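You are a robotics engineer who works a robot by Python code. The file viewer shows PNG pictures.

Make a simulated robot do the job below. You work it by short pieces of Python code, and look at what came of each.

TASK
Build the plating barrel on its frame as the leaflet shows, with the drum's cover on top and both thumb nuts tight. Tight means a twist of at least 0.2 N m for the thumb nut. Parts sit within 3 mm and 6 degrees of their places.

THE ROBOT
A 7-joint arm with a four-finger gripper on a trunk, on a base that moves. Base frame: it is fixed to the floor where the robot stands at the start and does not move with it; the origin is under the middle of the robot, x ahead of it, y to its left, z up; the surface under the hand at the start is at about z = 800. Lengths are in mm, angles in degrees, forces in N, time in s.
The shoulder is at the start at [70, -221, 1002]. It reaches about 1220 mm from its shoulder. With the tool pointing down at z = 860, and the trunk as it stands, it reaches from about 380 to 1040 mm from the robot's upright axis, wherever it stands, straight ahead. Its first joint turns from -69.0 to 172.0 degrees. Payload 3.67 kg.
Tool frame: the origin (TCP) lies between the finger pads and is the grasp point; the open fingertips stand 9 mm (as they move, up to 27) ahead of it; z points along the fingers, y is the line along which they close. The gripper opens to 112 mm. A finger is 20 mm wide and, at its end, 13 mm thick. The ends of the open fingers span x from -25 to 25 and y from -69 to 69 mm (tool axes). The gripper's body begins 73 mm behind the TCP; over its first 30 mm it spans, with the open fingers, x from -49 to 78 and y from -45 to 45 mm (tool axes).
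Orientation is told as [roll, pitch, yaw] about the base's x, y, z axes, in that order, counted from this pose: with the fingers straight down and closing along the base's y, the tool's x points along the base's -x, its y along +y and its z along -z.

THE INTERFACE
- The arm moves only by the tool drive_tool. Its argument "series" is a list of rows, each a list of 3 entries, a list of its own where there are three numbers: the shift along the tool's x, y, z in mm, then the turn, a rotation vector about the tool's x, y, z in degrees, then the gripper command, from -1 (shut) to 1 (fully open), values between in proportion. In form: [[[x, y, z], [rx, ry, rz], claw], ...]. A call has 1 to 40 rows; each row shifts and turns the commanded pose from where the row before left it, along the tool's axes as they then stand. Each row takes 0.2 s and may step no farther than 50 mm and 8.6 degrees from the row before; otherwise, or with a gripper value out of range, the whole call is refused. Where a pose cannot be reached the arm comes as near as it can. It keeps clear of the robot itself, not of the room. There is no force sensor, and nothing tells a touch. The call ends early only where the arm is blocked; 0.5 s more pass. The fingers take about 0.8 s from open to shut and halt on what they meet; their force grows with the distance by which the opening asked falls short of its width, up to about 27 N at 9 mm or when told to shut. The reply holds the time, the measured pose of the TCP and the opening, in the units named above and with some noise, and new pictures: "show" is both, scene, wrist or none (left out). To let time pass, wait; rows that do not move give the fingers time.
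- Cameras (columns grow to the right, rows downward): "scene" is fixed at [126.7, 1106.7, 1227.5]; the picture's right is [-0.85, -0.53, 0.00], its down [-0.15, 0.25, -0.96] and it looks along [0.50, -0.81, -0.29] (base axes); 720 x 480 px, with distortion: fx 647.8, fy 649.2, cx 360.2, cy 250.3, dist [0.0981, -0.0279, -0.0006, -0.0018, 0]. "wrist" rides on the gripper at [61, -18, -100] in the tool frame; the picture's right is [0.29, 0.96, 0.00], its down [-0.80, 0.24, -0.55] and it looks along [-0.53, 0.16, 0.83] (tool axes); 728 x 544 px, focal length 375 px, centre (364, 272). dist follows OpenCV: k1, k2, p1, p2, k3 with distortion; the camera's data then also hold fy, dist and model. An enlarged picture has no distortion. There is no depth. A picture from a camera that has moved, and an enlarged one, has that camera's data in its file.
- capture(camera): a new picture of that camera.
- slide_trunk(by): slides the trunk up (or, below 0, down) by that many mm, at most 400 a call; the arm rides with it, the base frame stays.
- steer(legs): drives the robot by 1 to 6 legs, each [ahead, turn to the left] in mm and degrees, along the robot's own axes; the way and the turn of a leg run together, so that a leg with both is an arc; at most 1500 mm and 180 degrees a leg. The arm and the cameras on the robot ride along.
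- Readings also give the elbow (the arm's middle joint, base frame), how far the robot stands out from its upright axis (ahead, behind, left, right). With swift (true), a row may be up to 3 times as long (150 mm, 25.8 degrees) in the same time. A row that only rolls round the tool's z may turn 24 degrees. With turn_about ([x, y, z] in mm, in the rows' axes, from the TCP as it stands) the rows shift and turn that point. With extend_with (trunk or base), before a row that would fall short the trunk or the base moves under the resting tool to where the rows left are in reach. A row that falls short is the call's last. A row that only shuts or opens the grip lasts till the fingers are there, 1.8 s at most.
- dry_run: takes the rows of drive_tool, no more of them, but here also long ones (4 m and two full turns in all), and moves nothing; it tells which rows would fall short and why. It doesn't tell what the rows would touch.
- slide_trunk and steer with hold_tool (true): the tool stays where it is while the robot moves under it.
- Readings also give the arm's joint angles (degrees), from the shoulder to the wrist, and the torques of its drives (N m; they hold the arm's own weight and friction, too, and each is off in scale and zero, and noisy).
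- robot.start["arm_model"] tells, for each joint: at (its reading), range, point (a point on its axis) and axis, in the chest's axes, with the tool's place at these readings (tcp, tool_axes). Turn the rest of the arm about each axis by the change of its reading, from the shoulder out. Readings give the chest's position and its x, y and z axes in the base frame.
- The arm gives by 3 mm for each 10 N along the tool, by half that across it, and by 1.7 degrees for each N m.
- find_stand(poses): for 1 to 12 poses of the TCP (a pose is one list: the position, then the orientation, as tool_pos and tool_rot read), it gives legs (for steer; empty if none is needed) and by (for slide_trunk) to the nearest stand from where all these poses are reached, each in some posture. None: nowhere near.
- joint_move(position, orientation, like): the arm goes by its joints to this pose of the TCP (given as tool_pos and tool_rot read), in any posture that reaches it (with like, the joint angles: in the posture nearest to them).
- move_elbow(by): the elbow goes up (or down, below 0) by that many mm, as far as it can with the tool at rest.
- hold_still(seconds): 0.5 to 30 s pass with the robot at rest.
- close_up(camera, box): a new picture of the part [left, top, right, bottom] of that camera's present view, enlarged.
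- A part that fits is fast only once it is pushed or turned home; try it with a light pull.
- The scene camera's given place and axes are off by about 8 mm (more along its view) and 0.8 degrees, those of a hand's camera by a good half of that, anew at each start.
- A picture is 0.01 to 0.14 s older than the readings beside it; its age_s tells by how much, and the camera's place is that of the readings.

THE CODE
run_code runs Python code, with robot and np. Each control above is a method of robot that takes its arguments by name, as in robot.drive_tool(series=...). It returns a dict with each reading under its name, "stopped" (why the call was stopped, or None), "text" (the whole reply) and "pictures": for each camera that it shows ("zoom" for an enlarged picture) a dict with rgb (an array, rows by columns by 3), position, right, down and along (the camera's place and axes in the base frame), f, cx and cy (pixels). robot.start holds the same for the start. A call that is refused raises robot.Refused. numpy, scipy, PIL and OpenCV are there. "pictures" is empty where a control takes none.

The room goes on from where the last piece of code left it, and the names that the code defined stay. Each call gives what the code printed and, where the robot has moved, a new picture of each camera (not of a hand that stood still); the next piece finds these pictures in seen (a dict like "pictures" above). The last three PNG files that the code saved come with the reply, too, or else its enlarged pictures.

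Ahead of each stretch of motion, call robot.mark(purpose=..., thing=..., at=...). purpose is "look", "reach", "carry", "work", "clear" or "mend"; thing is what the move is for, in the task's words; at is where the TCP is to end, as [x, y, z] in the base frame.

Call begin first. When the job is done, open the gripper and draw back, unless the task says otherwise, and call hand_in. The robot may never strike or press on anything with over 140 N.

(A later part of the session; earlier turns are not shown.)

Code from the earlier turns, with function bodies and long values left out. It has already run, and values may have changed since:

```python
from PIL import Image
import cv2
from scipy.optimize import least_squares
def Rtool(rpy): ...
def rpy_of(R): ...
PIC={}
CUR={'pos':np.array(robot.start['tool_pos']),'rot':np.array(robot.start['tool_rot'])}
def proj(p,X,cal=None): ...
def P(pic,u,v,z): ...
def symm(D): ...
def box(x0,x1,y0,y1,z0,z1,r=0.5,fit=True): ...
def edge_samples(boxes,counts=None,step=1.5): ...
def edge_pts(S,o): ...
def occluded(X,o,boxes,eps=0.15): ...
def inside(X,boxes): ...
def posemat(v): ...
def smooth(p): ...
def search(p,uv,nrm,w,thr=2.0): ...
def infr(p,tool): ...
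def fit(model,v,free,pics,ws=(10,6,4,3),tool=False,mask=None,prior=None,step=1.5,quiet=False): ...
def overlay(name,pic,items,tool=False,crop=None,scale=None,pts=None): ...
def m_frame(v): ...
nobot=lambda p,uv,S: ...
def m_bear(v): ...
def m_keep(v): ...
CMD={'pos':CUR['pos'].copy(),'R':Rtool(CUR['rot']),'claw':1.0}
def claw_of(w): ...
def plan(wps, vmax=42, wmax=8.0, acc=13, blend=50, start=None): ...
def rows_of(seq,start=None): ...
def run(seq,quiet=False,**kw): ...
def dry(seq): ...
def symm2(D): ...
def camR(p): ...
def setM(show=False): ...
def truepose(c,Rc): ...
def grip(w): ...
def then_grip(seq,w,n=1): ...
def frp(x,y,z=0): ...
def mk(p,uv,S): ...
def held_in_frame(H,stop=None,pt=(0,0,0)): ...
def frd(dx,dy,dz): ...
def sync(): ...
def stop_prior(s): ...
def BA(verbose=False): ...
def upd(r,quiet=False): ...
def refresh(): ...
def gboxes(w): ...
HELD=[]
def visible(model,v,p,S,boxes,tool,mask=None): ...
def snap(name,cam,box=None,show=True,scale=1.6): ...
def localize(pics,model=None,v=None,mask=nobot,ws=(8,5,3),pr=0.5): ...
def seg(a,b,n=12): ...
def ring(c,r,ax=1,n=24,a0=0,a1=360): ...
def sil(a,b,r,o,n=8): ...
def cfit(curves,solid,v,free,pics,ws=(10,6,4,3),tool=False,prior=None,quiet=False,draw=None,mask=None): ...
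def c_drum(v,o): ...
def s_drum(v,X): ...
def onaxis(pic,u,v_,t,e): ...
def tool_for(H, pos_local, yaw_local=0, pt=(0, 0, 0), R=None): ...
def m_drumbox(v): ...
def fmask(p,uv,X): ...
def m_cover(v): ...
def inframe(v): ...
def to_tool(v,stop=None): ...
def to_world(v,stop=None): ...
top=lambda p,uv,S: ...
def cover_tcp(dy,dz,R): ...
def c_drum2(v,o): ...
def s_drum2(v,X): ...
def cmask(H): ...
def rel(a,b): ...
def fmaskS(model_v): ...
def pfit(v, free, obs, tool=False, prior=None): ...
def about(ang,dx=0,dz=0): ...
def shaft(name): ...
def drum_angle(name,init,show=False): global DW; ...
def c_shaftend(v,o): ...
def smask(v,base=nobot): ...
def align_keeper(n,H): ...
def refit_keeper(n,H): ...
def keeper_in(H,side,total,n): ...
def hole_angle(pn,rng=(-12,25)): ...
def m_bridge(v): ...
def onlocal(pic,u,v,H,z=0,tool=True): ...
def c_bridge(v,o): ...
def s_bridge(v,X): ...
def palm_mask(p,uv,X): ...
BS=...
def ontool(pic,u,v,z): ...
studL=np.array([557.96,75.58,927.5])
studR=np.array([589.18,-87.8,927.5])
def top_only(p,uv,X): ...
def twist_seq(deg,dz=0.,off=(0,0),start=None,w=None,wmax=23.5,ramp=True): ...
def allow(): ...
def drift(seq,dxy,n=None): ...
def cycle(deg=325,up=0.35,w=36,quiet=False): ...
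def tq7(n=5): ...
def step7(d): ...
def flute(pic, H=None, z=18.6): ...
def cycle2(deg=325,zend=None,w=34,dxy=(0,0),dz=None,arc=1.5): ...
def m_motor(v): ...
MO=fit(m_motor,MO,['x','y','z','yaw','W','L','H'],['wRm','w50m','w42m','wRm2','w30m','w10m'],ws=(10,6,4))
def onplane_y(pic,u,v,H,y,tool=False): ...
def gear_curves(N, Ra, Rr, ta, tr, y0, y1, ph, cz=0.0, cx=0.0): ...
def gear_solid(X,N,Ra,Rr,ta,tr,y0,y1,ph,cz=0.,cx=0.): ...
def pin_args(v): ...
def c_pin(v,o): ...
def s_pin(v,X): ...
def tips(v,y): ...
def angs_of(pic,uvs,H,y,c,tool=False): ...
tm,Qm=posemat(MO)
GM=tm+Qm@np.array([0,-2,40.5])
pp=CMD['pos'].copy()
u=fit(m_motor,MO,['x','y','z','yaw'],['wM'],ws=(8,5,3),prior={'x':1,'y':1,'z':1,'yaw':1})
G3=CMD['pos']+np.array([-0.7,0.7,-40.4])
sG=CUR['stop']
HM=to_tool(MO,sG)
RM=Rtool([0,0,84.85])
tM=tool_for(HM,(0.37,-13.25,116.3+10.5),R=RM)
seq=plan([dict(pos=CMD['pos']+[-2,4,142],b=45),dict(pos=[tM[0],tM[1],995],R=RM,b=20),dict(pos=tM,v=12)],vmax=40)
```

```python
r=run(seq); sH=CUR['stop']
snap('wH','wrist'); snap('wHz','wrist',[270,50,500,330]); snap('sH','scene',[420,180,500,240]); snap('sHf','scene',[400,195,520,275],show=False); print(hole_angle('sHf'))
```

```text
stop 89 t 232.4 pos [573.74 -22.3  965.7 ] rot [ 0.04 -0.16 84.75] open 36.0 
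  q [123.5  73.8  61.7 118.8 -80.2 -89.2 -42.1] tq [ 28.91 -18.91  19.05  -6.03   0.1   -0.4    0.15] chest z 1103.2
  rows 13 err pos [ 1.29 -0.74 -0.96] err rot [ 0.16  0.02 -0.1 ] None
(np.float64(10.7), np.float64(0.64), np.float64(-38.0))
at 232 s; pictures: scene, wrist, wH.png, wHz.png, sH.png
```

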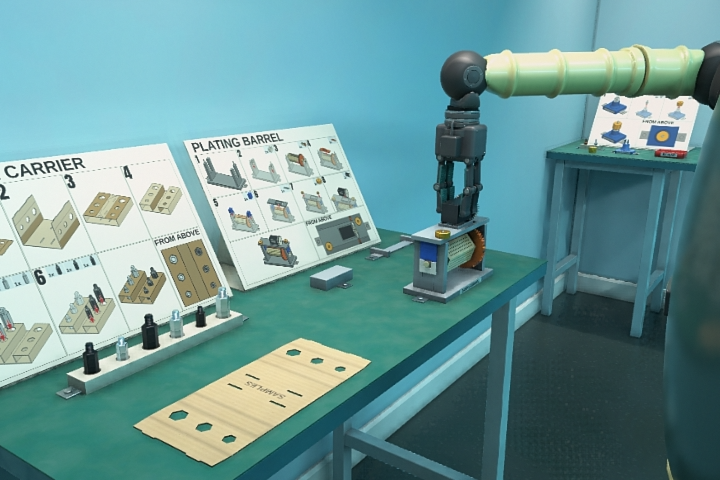

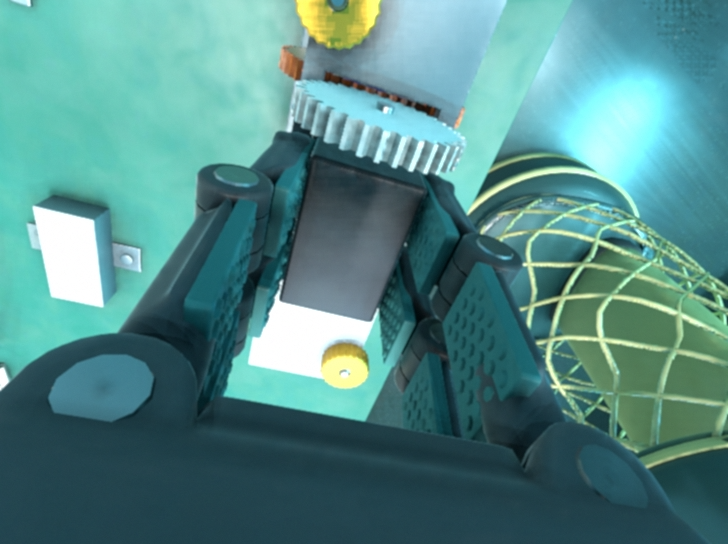

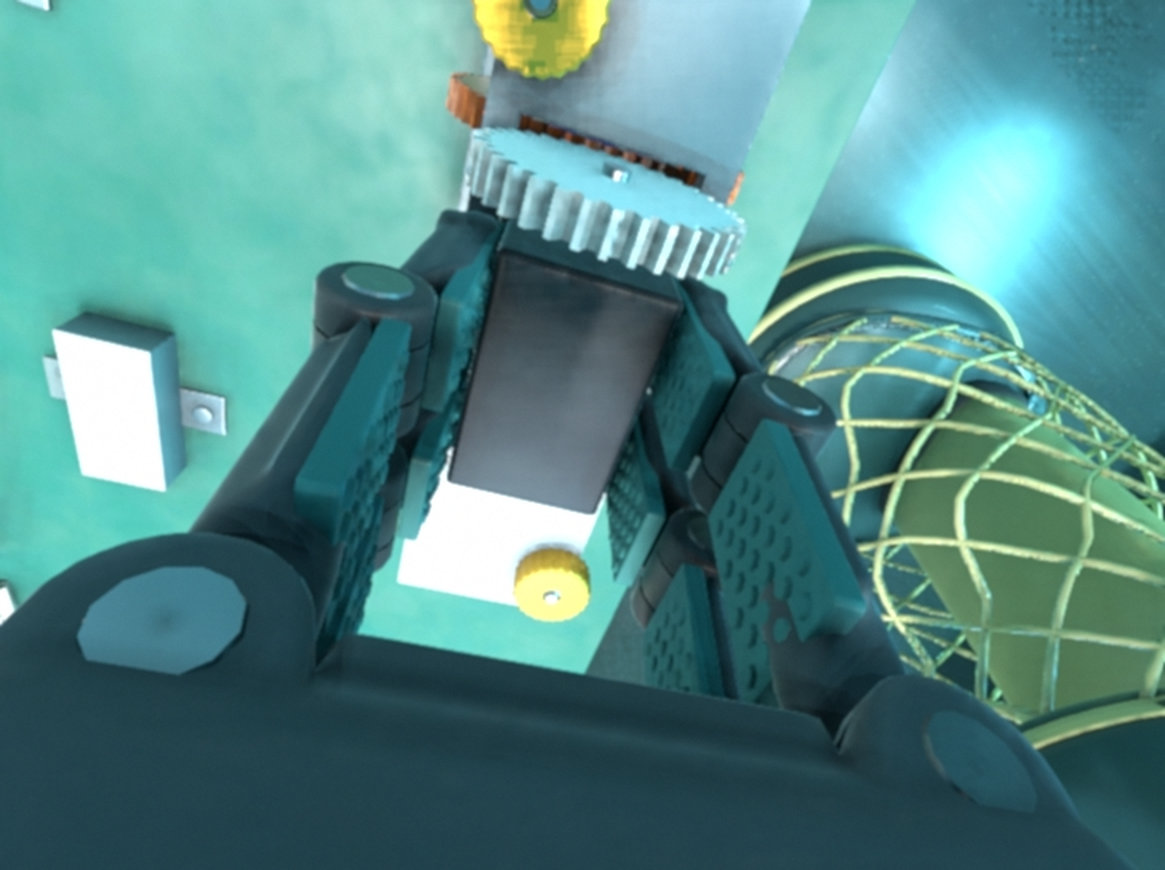

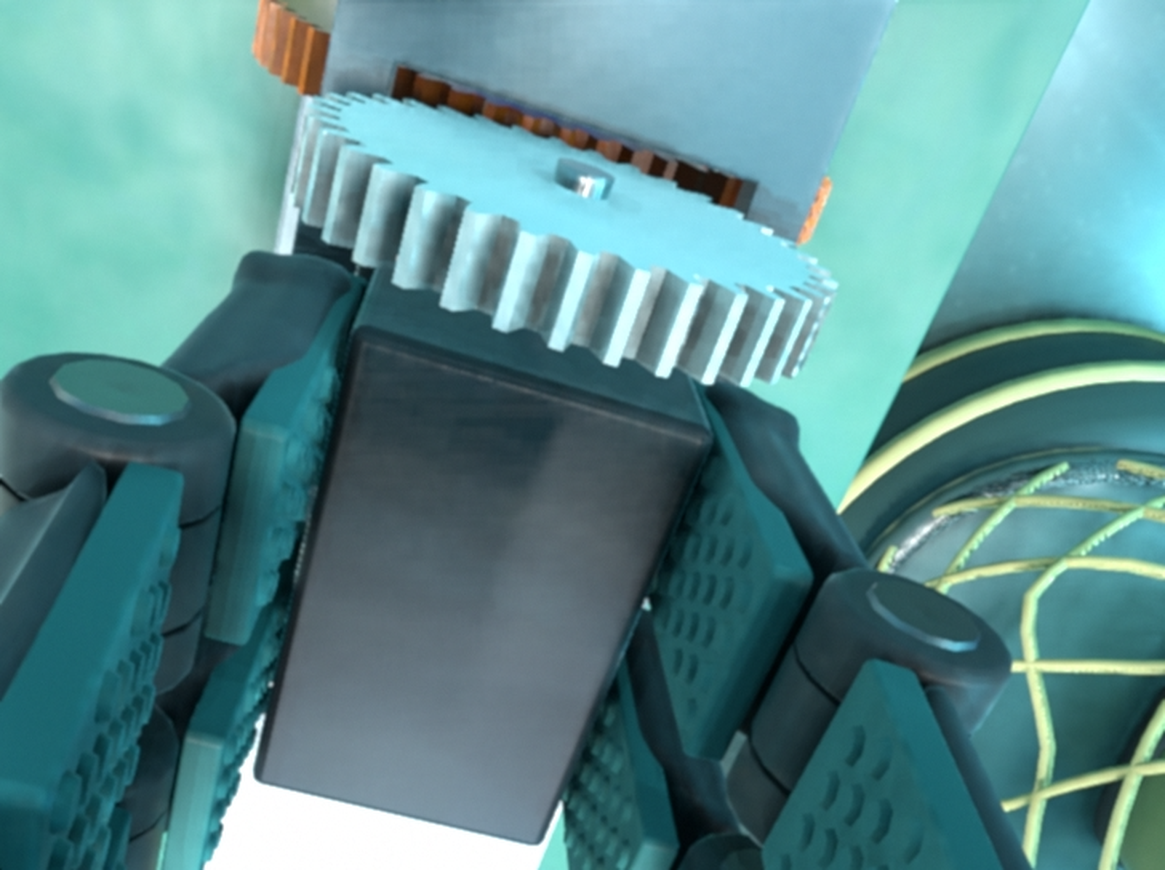

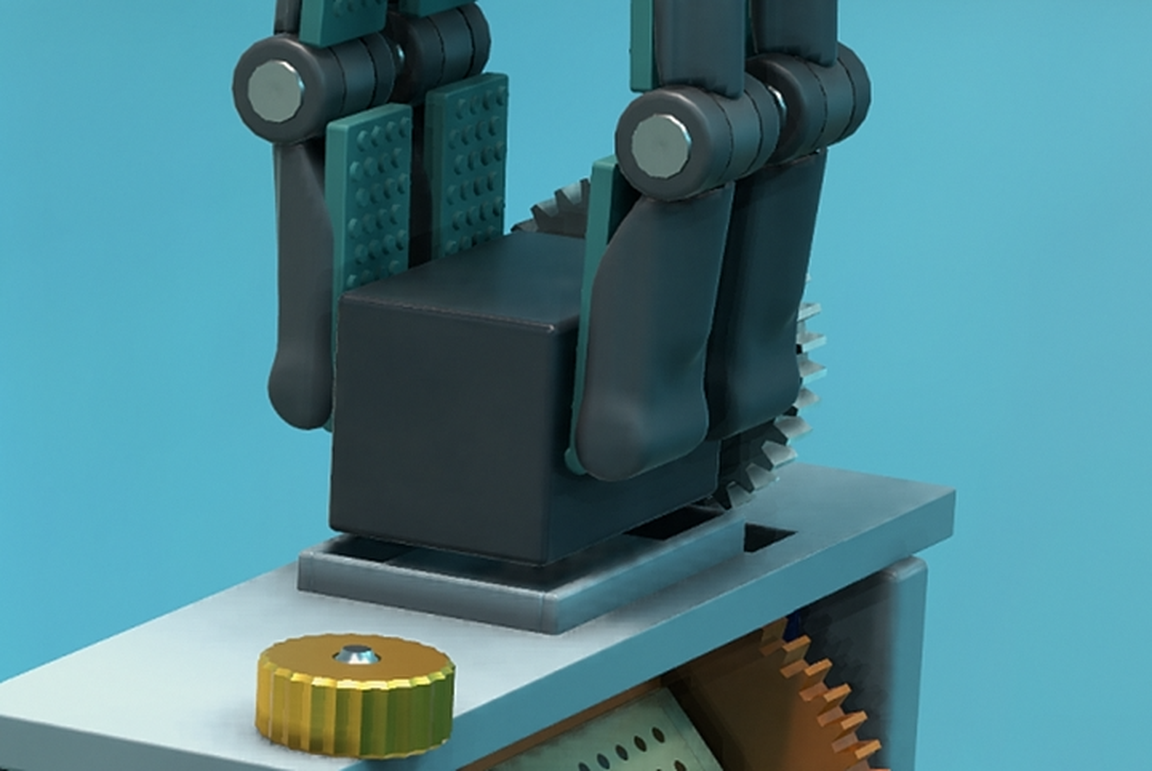

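```python
B2=fit(m_bridge,BS,['x','y','z','yaw'],['sM','sN2f'],ws=(5,3),prior={'x':0.3,'y':0.3,'z':0.5,'yaw':0.2})
B2=fit(m_bridge,B2,['pw','py0','py1','wall','ph'],['sM','sN2f','wRc','wRg','w50d'],ws=(5,3),prior={'pw':0.5,'py0':0.5,'py1':0.5,'wall':0.5,'ph':0.5})
# wrist: where the bridge is seen
u=cfit(c_bridge,s_bridge,BS,['x','y'],['wH','wHz'],ws=(8,5,3),prior={'x':1,'y':1},mask=lambda p,uv,X:(X[:,1]<-55)|(X[:,1]>70))
print('bridge seen off by',[round(u[k]-BS[k],2) for k in 'xy'])
print('slot corners',onlocal('wHz',397,66,BS,tool=False),onlocal('wHz',758,183,BS,tool=False))
print('studs',P('wH',541,3,927.8),studR,P('wH',551,597,927.8),studL)
H2=fit(m_motor,HM,['x','y','z','yaw','roll','pitch'],['wH','wHz','sH'],tool=True,ws=(8,5,3),prior={'x':1,'y':1,'z':1,'yaw':1,'roll':0.7,'pitch':0.7})
print('held',held_in_frame(H2), 'pocket',inframe(B2)[0]+[0,(B2['py0']+B2['py1'])/2,0])
overlay('o.png','sH',[(m_motor,H2,True),(m_bridge,B2,False)])
```

```text
{'x': 574.35, 'y': -7.19, 'z': 915.15, 'yaw': -5.01} n [416, 421] med 0.34
{'pw': 41.42, 'py0': -44.26, 'py1': 16.96, 'wall': 1.73, 'ph': 6.23} n [416, 420, 179, 72, 79] med 0.51
{'x': 574.02, 'y': -5.48} n [47, 30] med 0.78
bridge seen off by [0.31, 0.44]
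slot corners [ 22.48 -59.01] [-22.38 -59.38]
studs [589.07 -87.24 927.8 ] [589.18 -87.8  927.5 ] [558.51  74.63 927.8 ] [557.96  75.58 927.5 ]
{'x': -1.51, 'y': 0.6, 'z': 41.19, 'yaw': -90.95, 'roll': 179.24, 'pitch': -1.33} n [179, 169, 180] med 0.81
held (array([  1.2 , -14.45, 125.36]), array([-0.6 ,  1.36,  0.67])) pocket [  1.11 -14.62 115.99]
at 232 s; pictures: o.png
```

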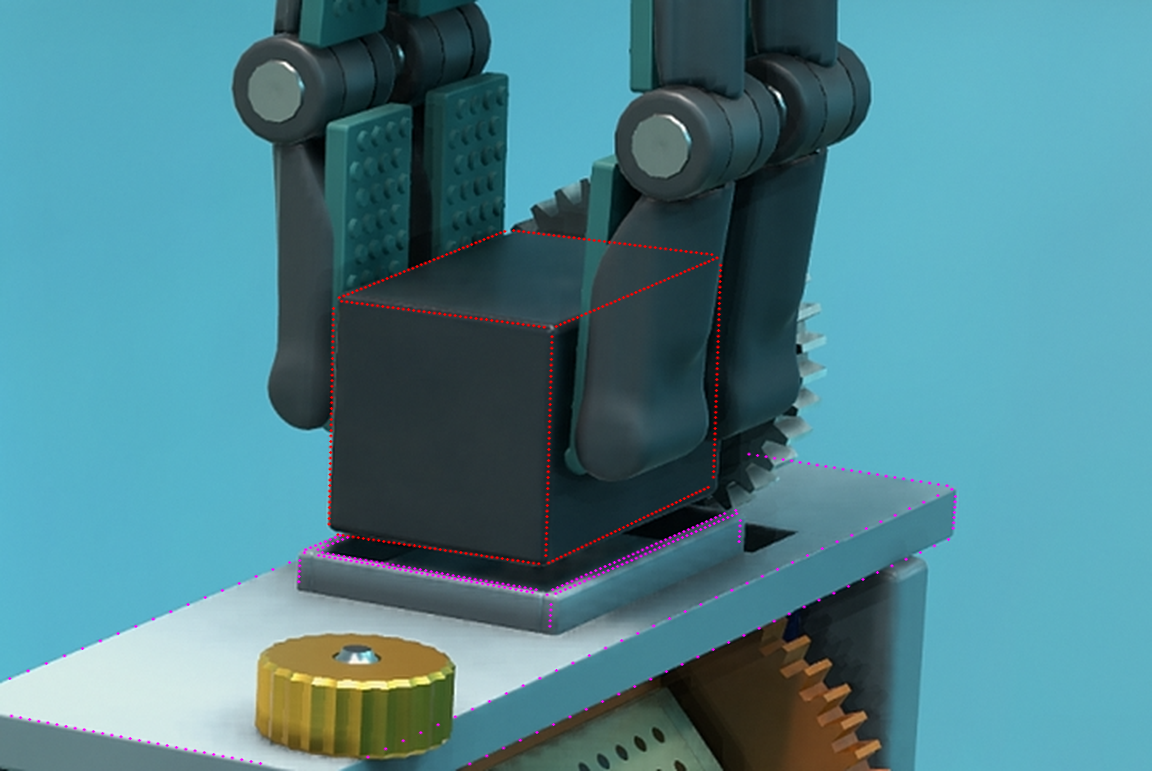

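```python
print(held_in_frame(HM))
def gear_pts(pic,uvs,Ra=46.,c=(0.9,64.6)):
    pp=PIC[pic]; out=[]
    for u,v in uvs:
        s=least_squares(lambda x: proj(pp,frp(c[0]+Ra*np.sin(x[0]),x[1],c[1]+Ra*np.cos(x[0])))[0]*pp['scale']-[u,v],[0.,-50.]).x
        out.append((np.degrees(s[0]),s[1],c[0]+Ra*np.sin(s[0])))
    print(pic,np.round(np.array(out).T,1)); return np.array(out)
g=gear_pts('w45g',[(250,369),(338,405),(438,437),(537,470),(637,499),(730,523),(822,542)])
g=gear_pts('wRg',[(481,521),(470,595),(457,668),(442,740),(425,807)])
A=angs_of('wHz',[(362,265),(401,288),(448,310),(502,330),(556,349),(612,364),(663,377),(707,384),(744,386)],HM,-34.15,(0,17.6),tool=True)
A=angs_of('wHz',[(381,164),(423,184),(471,208),(524,231),(584,252),(642,270),(694,284),(740,292),(779,294)],HM,-42.45,(0,17.6),tool=True)
```

```text
(array([  1.7 , -13.77, 125.85]), array([-0.02,  0.16, -0.47]))
w45g [[ 17.8  12.3   6.3   0.3  -5.8 -11.6 -17.7]
 [-49.3 -49.2 -49.3 -49.3 -49.3 -49.3 -49.4]
 [ 15.   10.7   5.9   1.2  -3.7  -8.4 -13.1]]
wRg [[-23.4 -17.4 -11.4  -5.3   0.7]
 [-49.  -48.9 -48.8 -48.7 -48.8]
 [-17.4 -12.9  -8.2  -3.4   1.5]]
wHz a [ 46.5  34.9  23.8  12.3   0.7 -11.7 -23.1 -34.3 -45.7] 
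 r [25.1 25.1 24.9 24.2 24.4 24.2 24.9 25.4 25.8] 
 pitch [-11.57  46.64]
wHz a [ 49.6  38.8  25.8  13.7   1.3 -10.8 -22.4 -34.9 -49.9] 
 r [24.4 23.5 23.9 24.3 24.2 24.3 24.7 24.6 24.5] 
 pitch [-12.33  50.56]
at 232 s; pictures: none, as the robot has not moved
```

```python
pA=CMD['pos']+frd(-1.0,0.5,-1.5); pB=pA+[0,0,-8.6]; RM2=Rtool([0,0,85.15])
robot.mark(purpose='carry',thing='motor',at=pB.tolist())
r=run(plan([dict(pos=pA,R=RM2,v=2,b=0.5),dict(pos=pB,v=3)],acc=2.5))
snap('wIz','wrist',[270,50,500,330]); snap('sI','scene',[420,180,500,240]); snap('sIf','scene',[400,195,520,275]); print(hole_angle('sIf')); print(held_in_frame(HM))
```

```text
stop 90 t 233.7 pos [573.19 -20.84 956.97] rot [-0.08 -0.2  85.23] open 36.0 
  q [123.1  73.9  61.2 119.1 -80.8 -88.4 -42.3] tq [ 25.8  -18.37  16.55  -5.14   0.54  -0.67   0.12] chest z 1103.3
  rows 5 err pos [1.7  0.13 0.41] err rot [ 0.2  -0.09  0.08] None
(np.float64(10.7), np.float64(0.64), np.float64(-37.9))
(array([  1.09, -12.33, 117.12]), array([0.02, 0.04, 0.01]))
at 234 s; pictures: scene, wrist, wIz.png, sI.png, sIf.png
```

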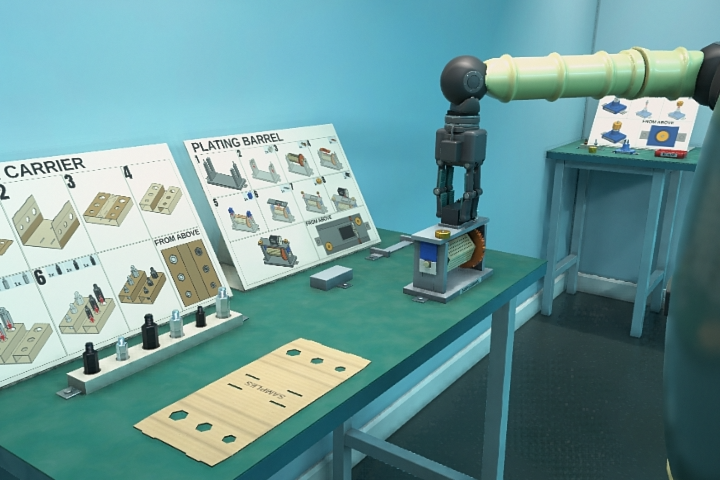

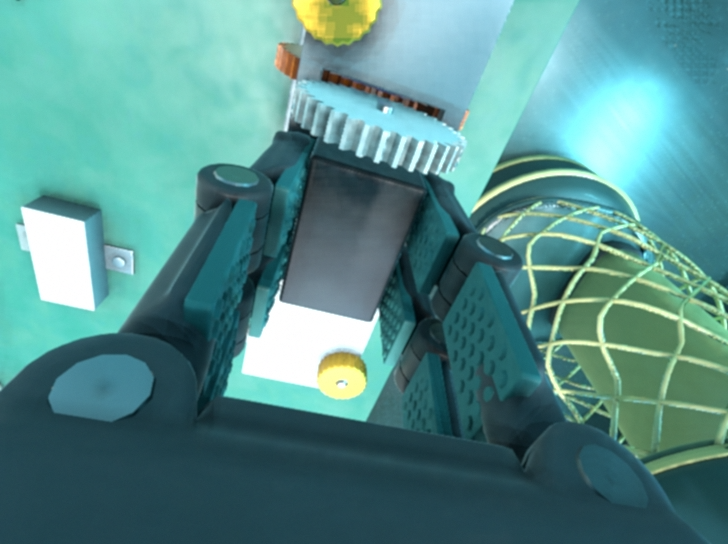

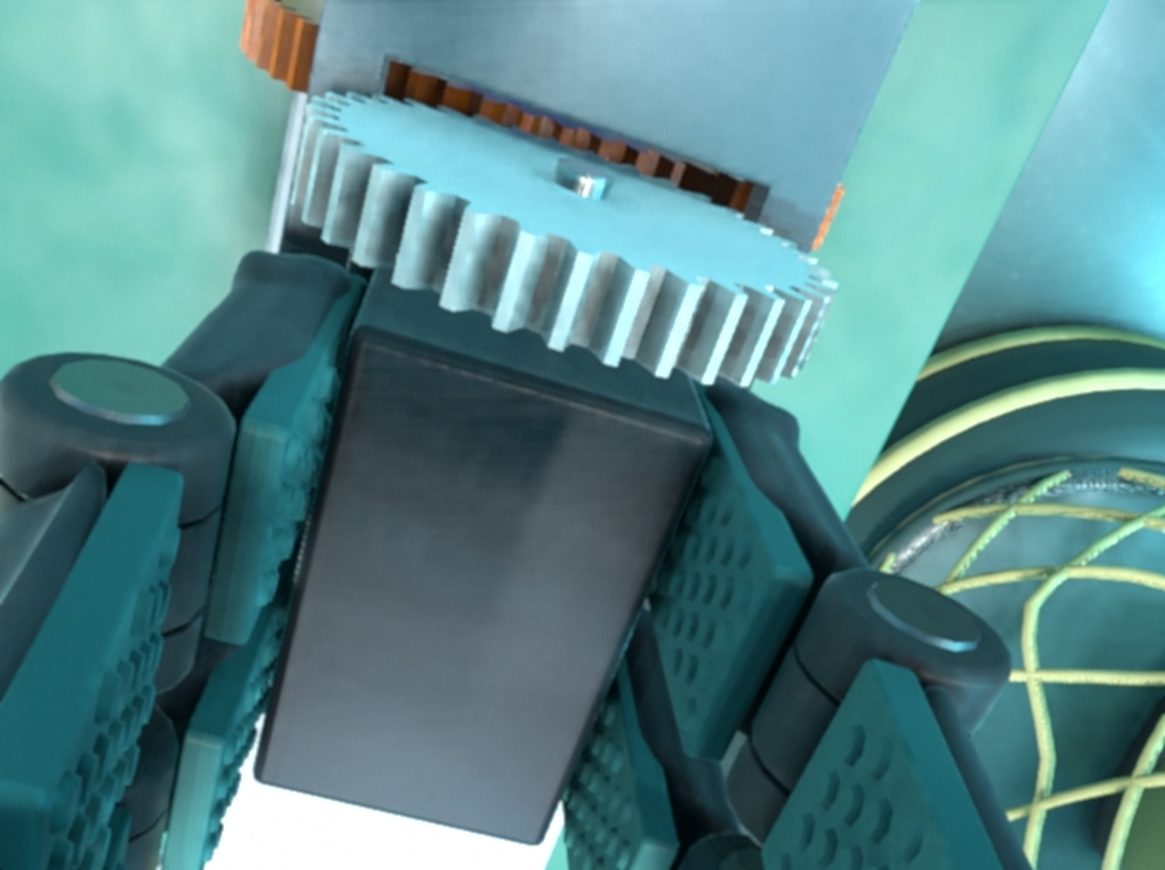

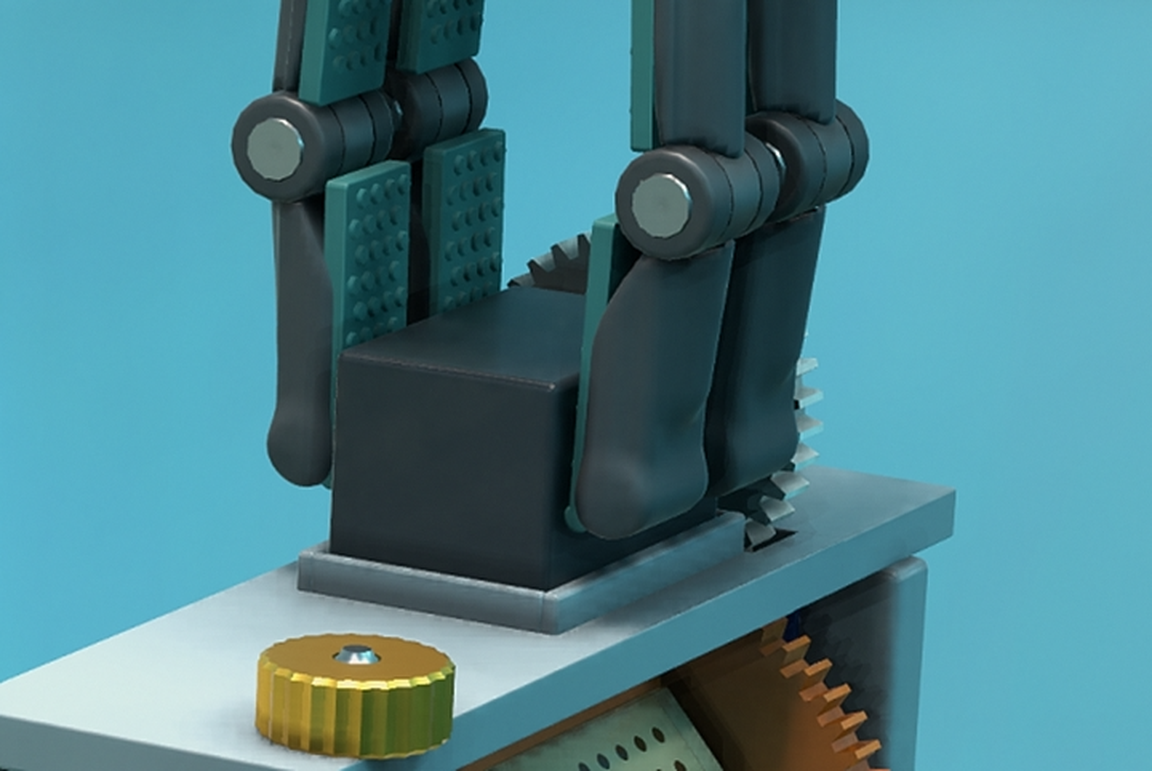

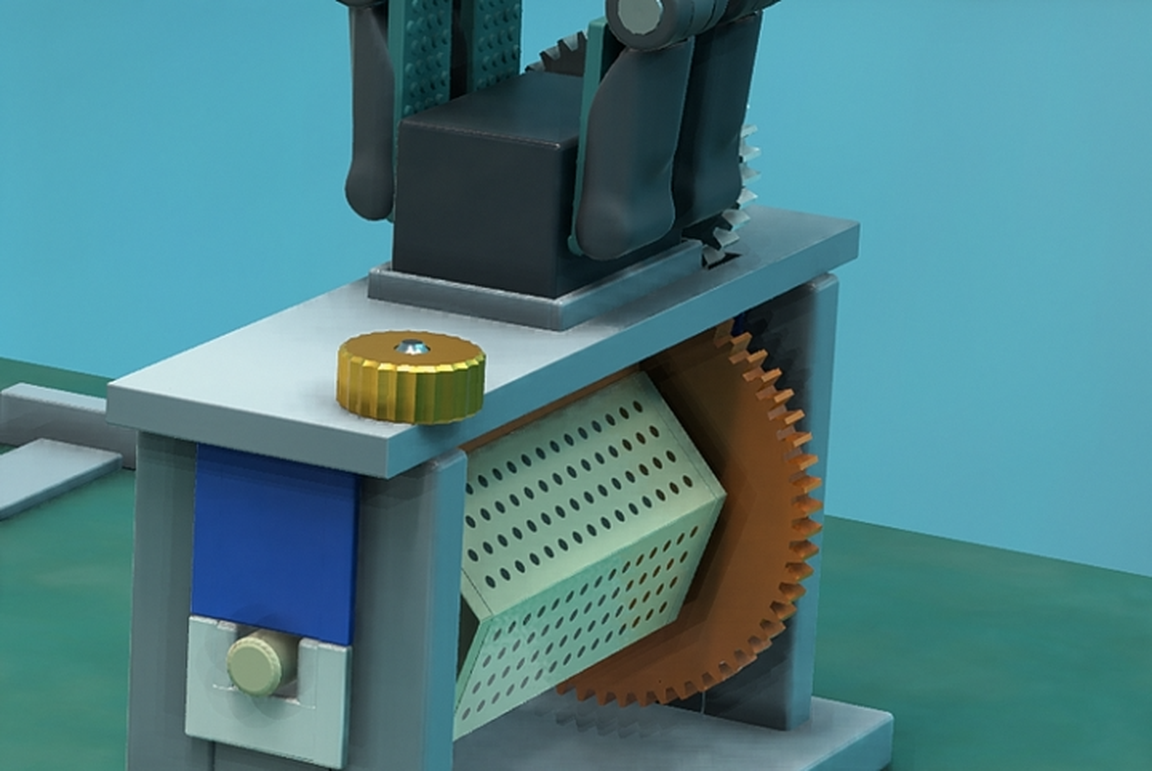

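```python
def shift_between(a,b,boxp):
    A_=cv2.cvtColor(PIC[a]['rgb'],cv2.COLOR_RGB2GRAY).astype(np.float32); B_=cv2.cvtColor(PIC[b]['rgb'],cv2.COLOR_RGB2GRAY).astype(np.float32)
    l,t_,r_,b_=[int(x/1.6) for x in boxp]; w=np.eye(2,3,dtype=np.float32)
    cc,w=cv2.findTransformECC(A_[t_:b_,l:r_].copy(),B_[t_:b_,l:r_].copy(),w,cv2.MOTION_TRANSLATION,(3,100,1e-6),None,3); return np.round(w[:,2]*1.6,2),round(cc,3)
for a,b in (('sN2f','sR9'),('sR9','sM'),('sM','sHf'),('sHf','sIf')):
    print(a,b,'holes',shift_between(a,b,(490,430,690,560)),'gear',shift_between(a,b,(770,420,812,600)),'frame',shift_between(a,b,(170,560,370,700)))
snap('wIg','wrist',[305,55,465,140]); snap('sIg','scene',[462,200,492,226])
```

```text
sN2f sR9 holes (array([0.02, 0.05], dtype=float32), 0.992) gear (array([ 0.27, -0.22], dtype=float32), 0.869) frame (array([-0.27, -0.43], dtype=float32), 0.992)
sR9 sM holes (array([ 0.01, -0.  ], dtype=float32), 1.0) gear (array([0.02, 0.01], dtype=float32), 0.997) frame (array([ 0.01, -0.  ], dtype=float32), 1.0)
sM sHf holes (array([-0.02, -0.  ], dtype=float32), 0.999) gear (array([0.02, 0.12], dtype=float32), 0.916) frame (array([-0.  ,  0.01], dtype=float32), 1.0)
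sHf sIf holes (array([-0., -0.], dtype=float32), 1.0) gear (array([0.03, 0.01], dtype=float32), 0.997) frame (array([ 0.01, -0.01], dtype=float32), 1.0)
at 234 s; pictures: wIg.png, sIg.png
```

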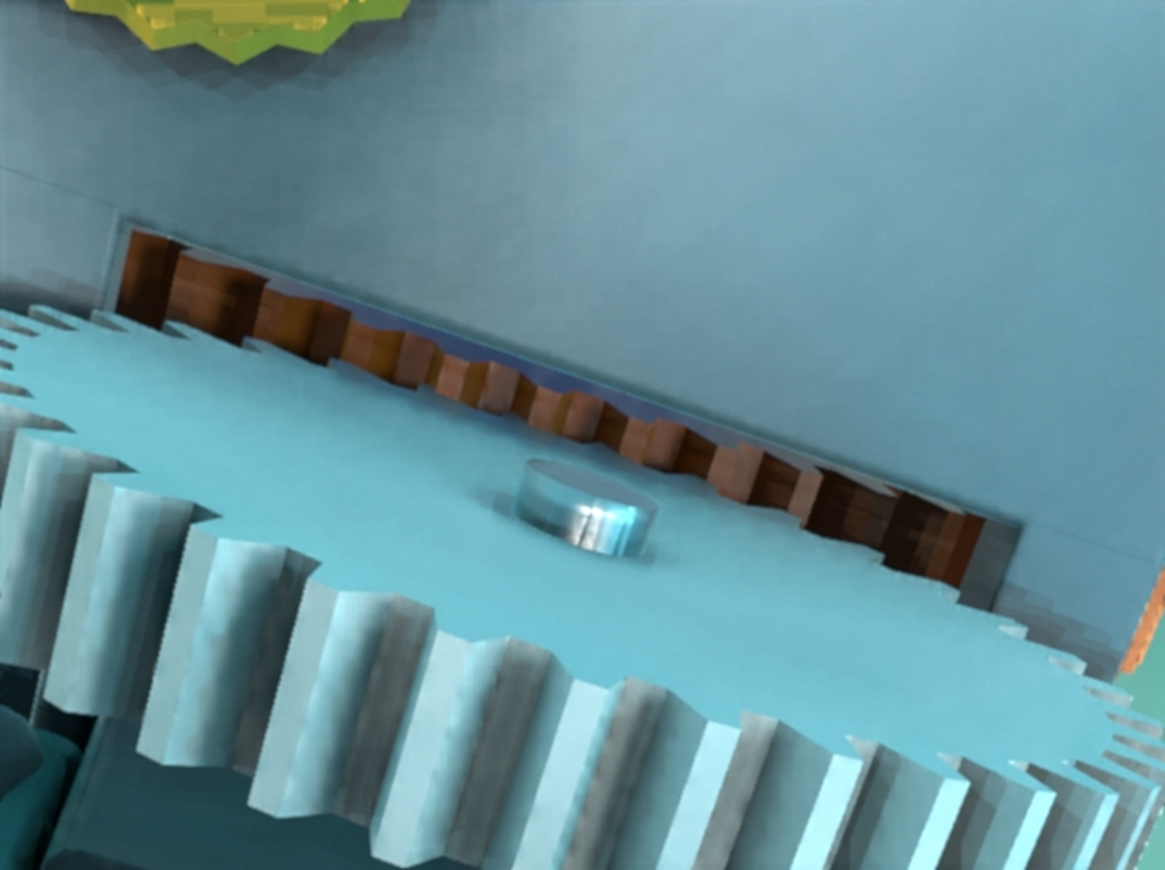

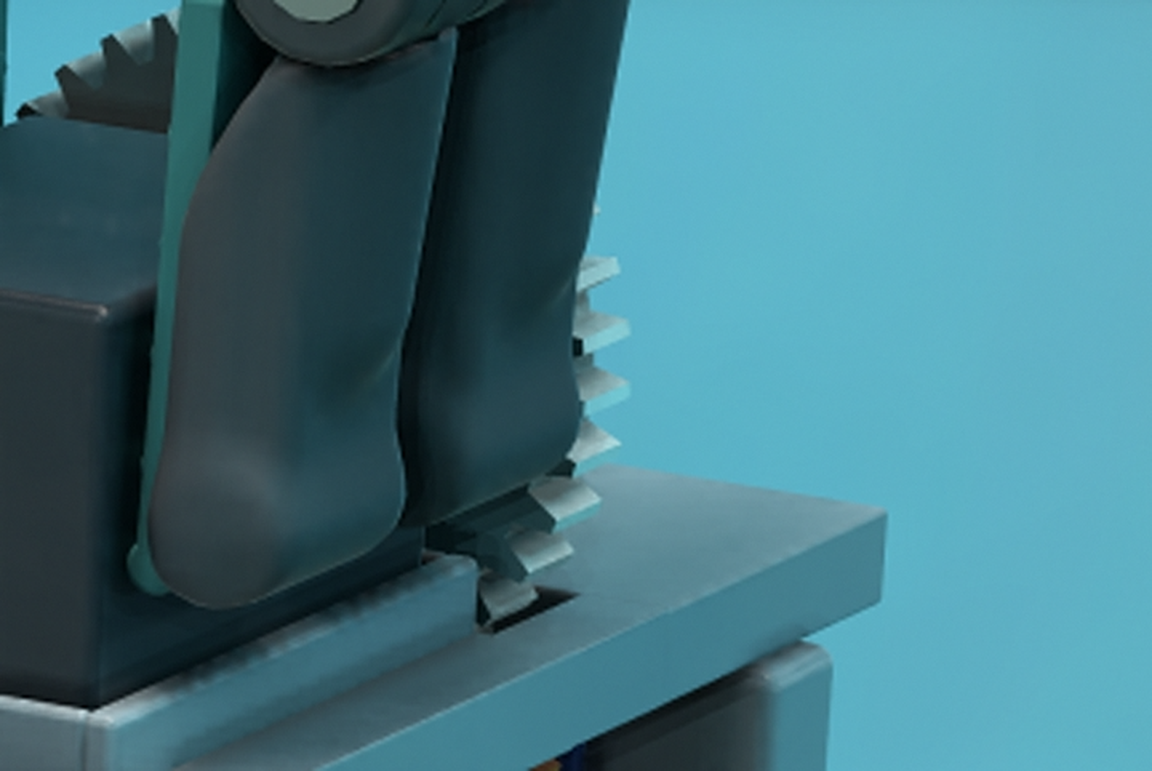

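```python
pp=CMD['pos'].copy()
robot.mark(purpose='work',thing='motor',at=(pp+frd(-1.3,0,-1.2)).tolist())
r=run([(pp+frd(-0.7,0,0.9),CMD['R'],CMD['claw']),(pp+frd(-1.5,0,0.9),CMD['R'],CMD['claw']),(pp+frd(-1.4,0,-0.2),CMD['R'],CMD['claw']),(pp+frd(-1.3,0,-1.2),CMD['R'],CMD['claw'])])
snap('sJf','scene',[400,195,520,275]); snap('wJg','wrist',[305,55,465,140])
a,b='sIf','sJf'
print('holes',shift_between(a,b,(490,430,690,560)),'gear',shift_between(a,b,(770,420,812,600)),'frame',shift_between(a,b,(170,560,370,700)),'motor',shift_between(a,b,(410,70,575,250)))
print('bridge in wrist',shift_between('wIg','wJg',(20,10,450,300)),shift_between('wIg','wJg',(900,470,1060,570)),'pinion',shift_between('wIg','wJg',(200,520,900,850)))
```

```text
stop 91 t 234.6 pos [573.16 -20.84 956.98] rot [-0.09 -0.21 85.23] open 36.0 
  q [123.1  73.9  61.2 119.2 -80.8 -88.4 -42.3] tq [ 24.33 -17.3   15.07  -4.53   0.45  -1.11   0.06] chest z 1103.3
  rows 4 err pos [2.96 0.02 1.61] err rot [ 0.2  -0.1   0.08] None
holes (array([-0.01, -0.01], dtype=float32), 1.0) gear (array([0.01, 0.  ], dtype=float32), 0.999) frame (array([-0.01,  0.  ], dtype=float32), 1.0) motor (array([ 0.09, -0.08], dtype=float32), 0.993)
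bridge in wrist (array([-0.37, -0.1 ], dtype=float32), 0.995) (array([-0.18, -0.07], dtype=float32), 0.999) pinion (array([-0.32, -0.1 ], dtype=float32), 0.998)
at 235 s; pictures: scene, wrist, sJf.png, wJg.png
```

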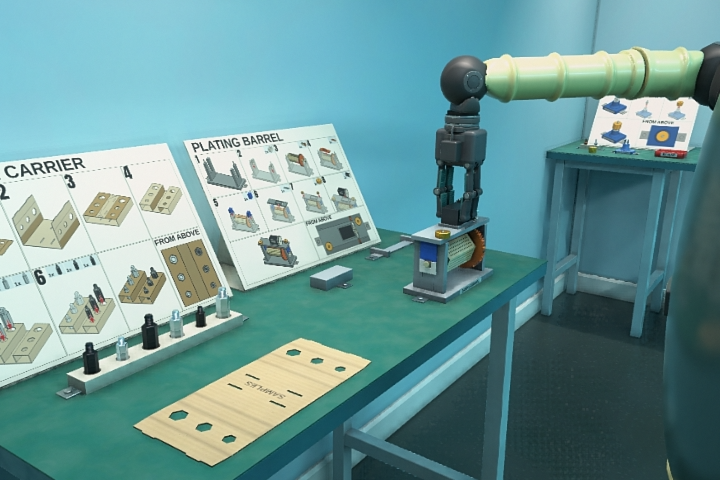

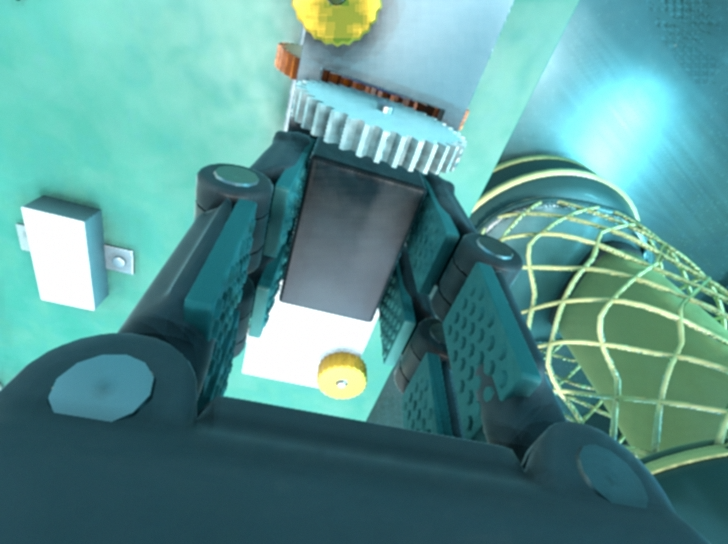

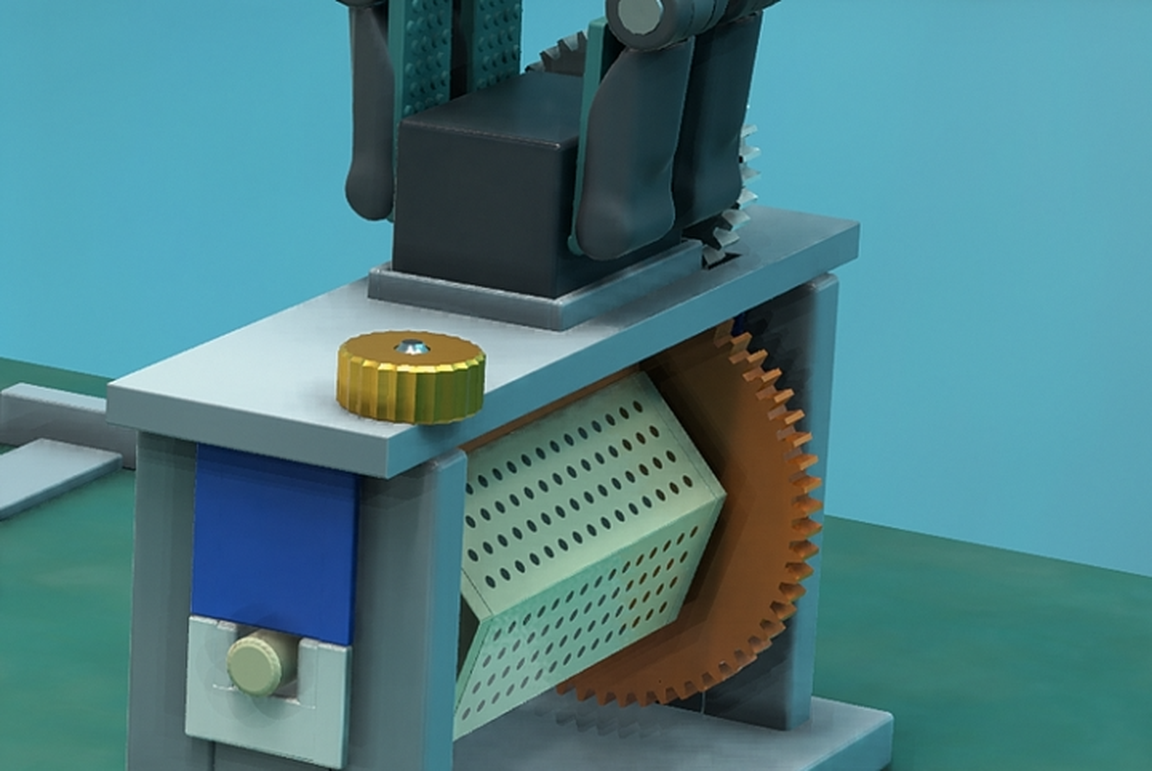

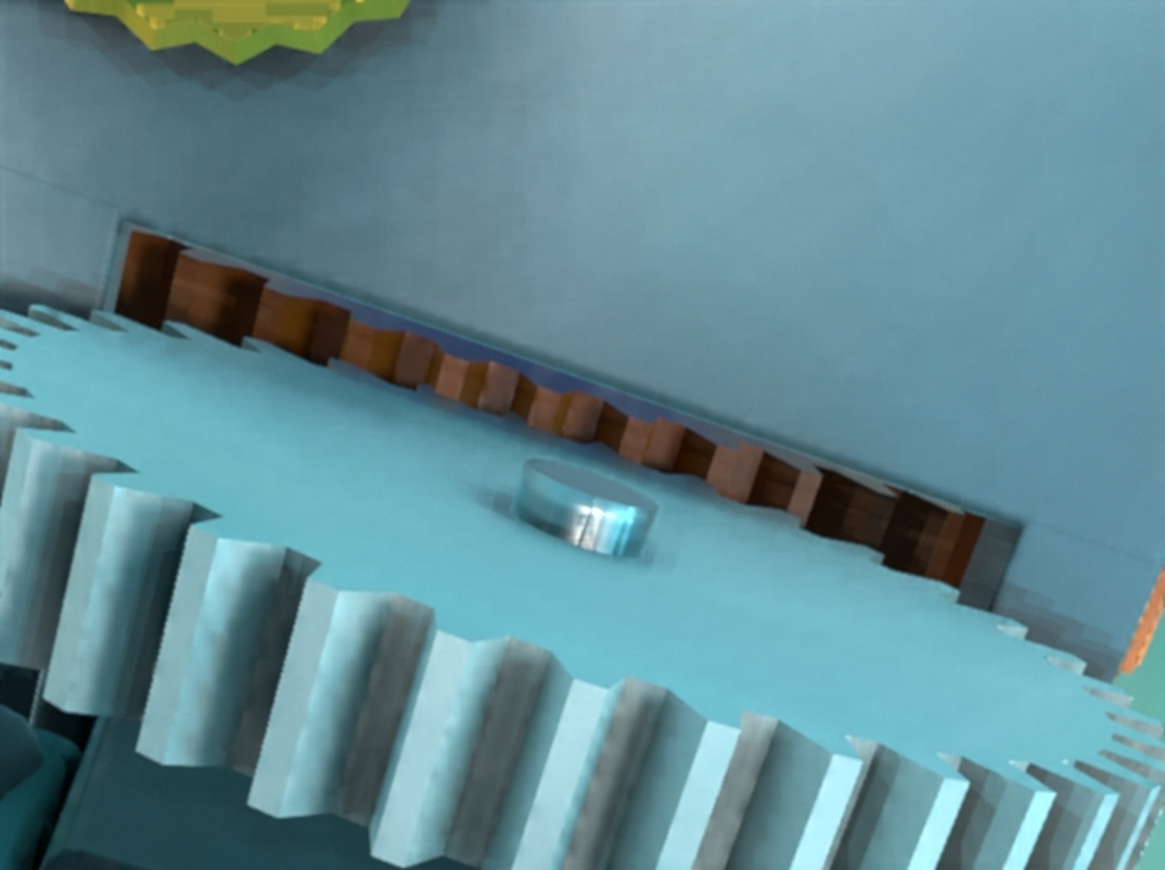

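```python
print('slot corners in the motor frame',onlocal('wJg',122,214,HM,z=-0.0),onlocal('wJg',1026,523,HM,z=-0.0))
pp=CMD['pos'].copy()
robot.mark(purpose='work',thing='motor',at=(pp+frd(3.9,0,3.4)).tolist())
r=run([(pp+frd(2.0,0,1.6),CMD['R'],CMD['claw']),(pp+frd(3.9,0,3.4),CMD['R'],CMD['claw'])])
snap('sKf','scene',[400,195,520,275]); snap('wKg','wrist',[305,55,465,140])
a,b='sIf','sKf'
print('holes',shift_between(a,b,(490,430,690,560)),'gear',shift_between(a,b,(770,420,812,600)),'frame',shift_between(a,b,(170,560,370,700)),'motor',shift_between(a,b,(410,70,575,250)))
print('bridge in wrist',shift_between('wIg','wKg',(20,10,450,300)),shift_between('wIg','wKg',(900,470,1060,570)),'pinion',shift_between('wIg','wKg',(200,520,900,850)))
```

```text
slot corners in the motor frame [ 22.38 -46.86] [-22.66 -46.92]
stop 92 t 235.2 pos [573.29 -20.88 956.99] rot [ 0.   -0.21 85.22] open 36.0 
  q [123.1  73.7  61.1 119.  -80.7 -88.3 -42.3] tq [ 30.9  -19.51  20.51  -9.66  -1.51   0.63   0.04] chest z 1103.3
  rows 2 err pos [-0.79  0.31 -1.77] err rot [ 0.21 -0.02  0.07] None
holes (array([ 0.  , -0.01], dtype=float32), 1.0) gear (array([0.03, 0.01], dtype=float32), 0.999) frame (array([ 0., -0.], dtype=float32), 1.0) motor (array([-0.2 , -0.08], dtype=float32), 0.993)
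bridge in wrist (array([0.1 , 0.22], dtype=float32), 0.995) (array([ 0.13, -0.04], dtype=float32), 1.0) pinion (array([0.37, 0.16], dtype=float32), 0.997)
at 235 s; pictures: scene, wrist, sKf.png, wKg.png
```

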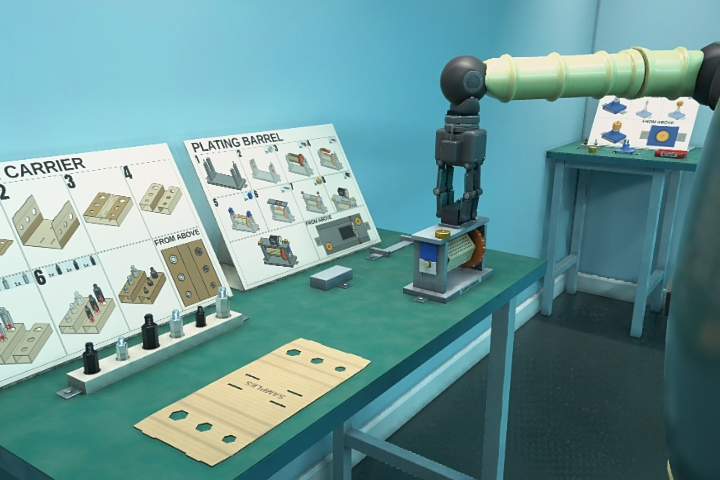

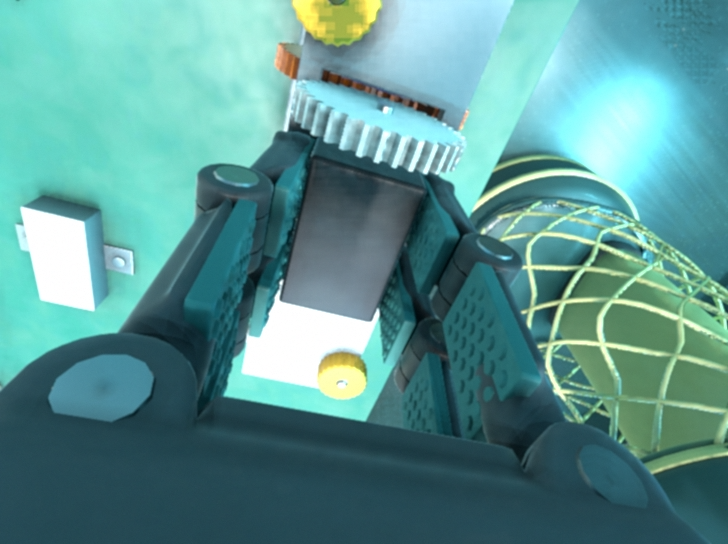

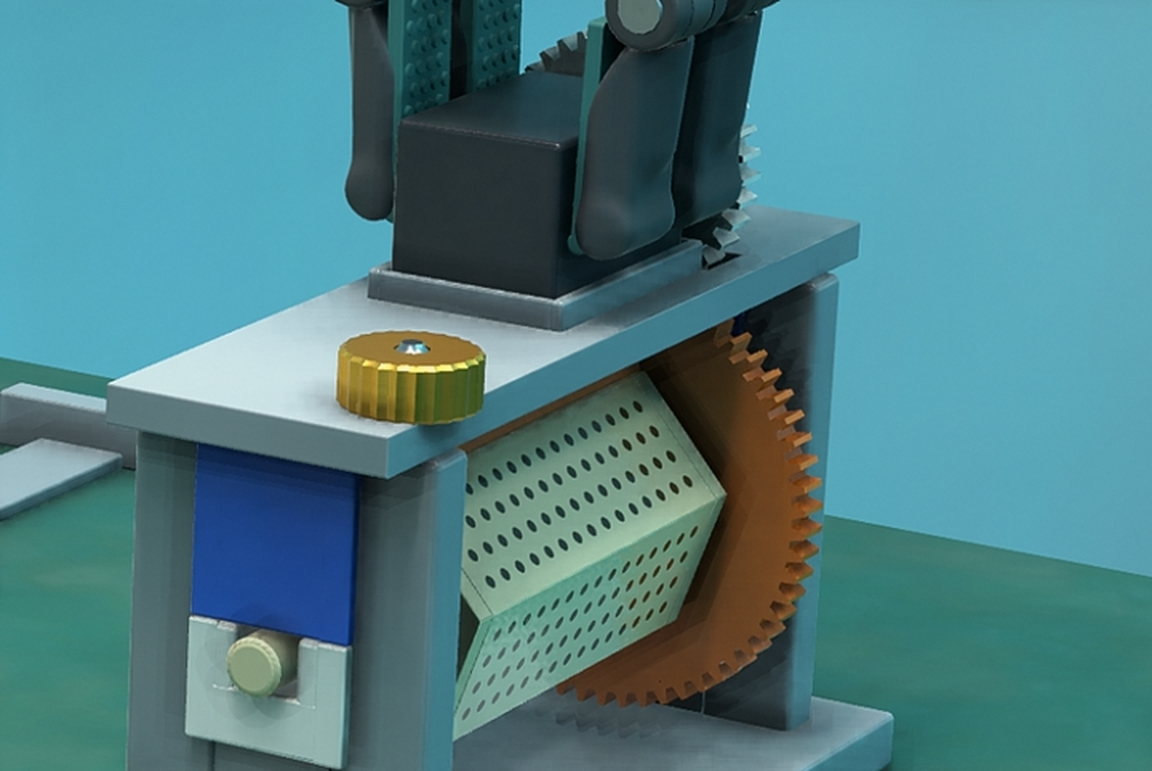

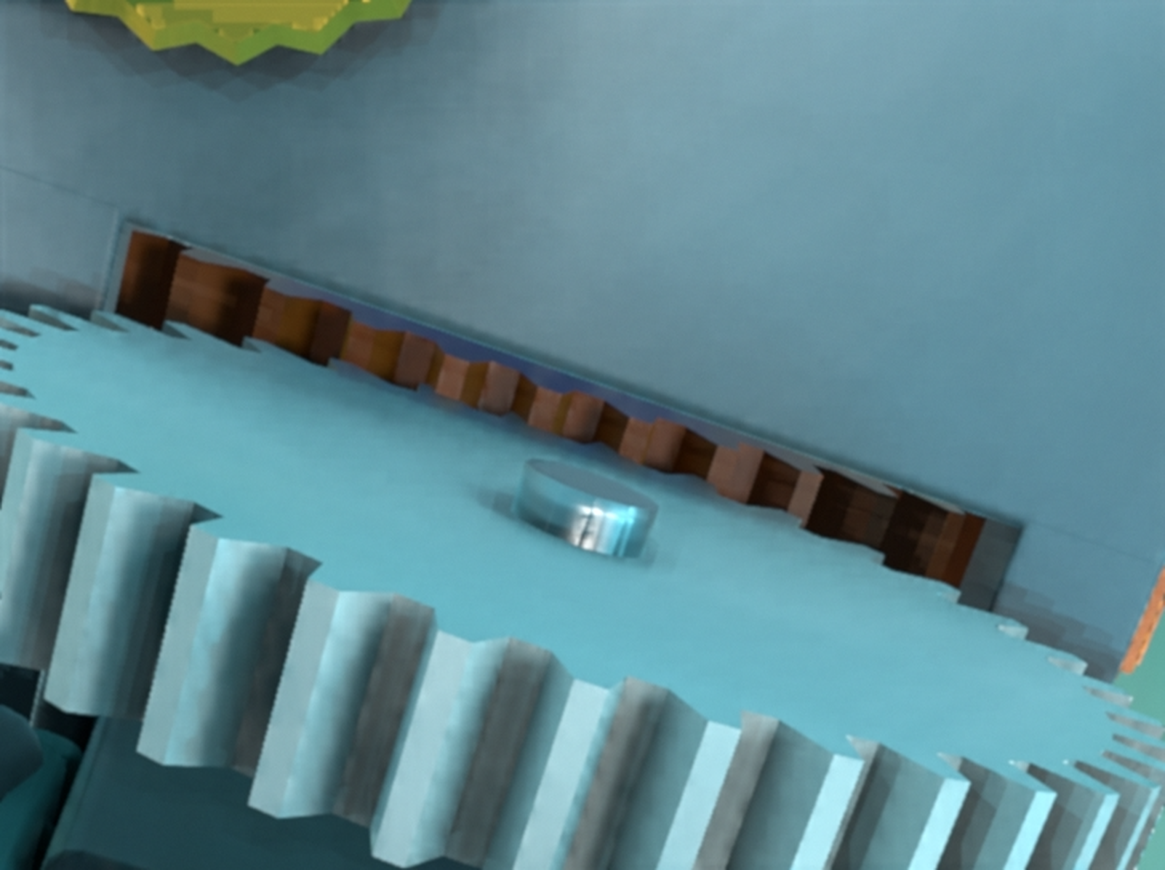

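```python
names=['s18','s23','s24','s25','s26','s27','s28','s29','s30','s40','sN2f','sKf']
cen=frp(0.3,95,64.6); tiles=[]
for nm in names:
    pp_=PIC[nm]; uv=proj(pp_,cen)[0]; k=pp_['f']/PIC['sKf']['f']; print(nm,pp_['stop'],np.round(uv,1),round(k,2),pp_['rgb'].shape)
    M=np.array([[k/5,0,uv[0]-0.5-k*38],[0,k/5,uv[1]-0.5-k*28]],float)
    im=cv2.warpAffine(pp_['rgb'],M,(380,280),flags=cv2.INTER_CUBIC|cv2.WARP_INVERSE_MAP)
    cv2.putText(im,nm,(5,20),0,0.7,(255,255,0),2); cv2.line(im,(190,0),(190,20),(255,0,0),1); tiles.append(im)
Image.fromarray(np.vstack([np.hstack(tiles[i:i+4]) for i in (0,4,8)])).save('shaft.png')
```

```text
s18 18 [196.5 337.9] 0.94 (482, 720, 3)
s23 23 [156.6 418.9] 1.0 (482, 720, 3)
s24 24 [156.6 418.9] 1.0 (482, 720, 3)
s25 25 [156.6 418.9] 1.0 (482, 720, 3)
s26 26 [156.6 418.9] 1.0 (482, 720, 3)
s27 27 [156.6 418.9] 1.0 (482, 720, 3)
s28 28 [156.6 418.9] 1.0 (482, 720, 3)
s29 29 [156.6 418.9] 1.0 (482, 720, 3)
s30 30 [-83.2 359.1] 1.0 (482, 720, 3)
s40 40 [270.7 350.7] 1.07 (482, 720, 3)
sN2f 68 [156.6 418.9] 1.0 (482, 720, 3)
sKf 92 [156.6 418.9] 1.0 (482, 720, 3)
at 235 s; pictures: shaft.png
```

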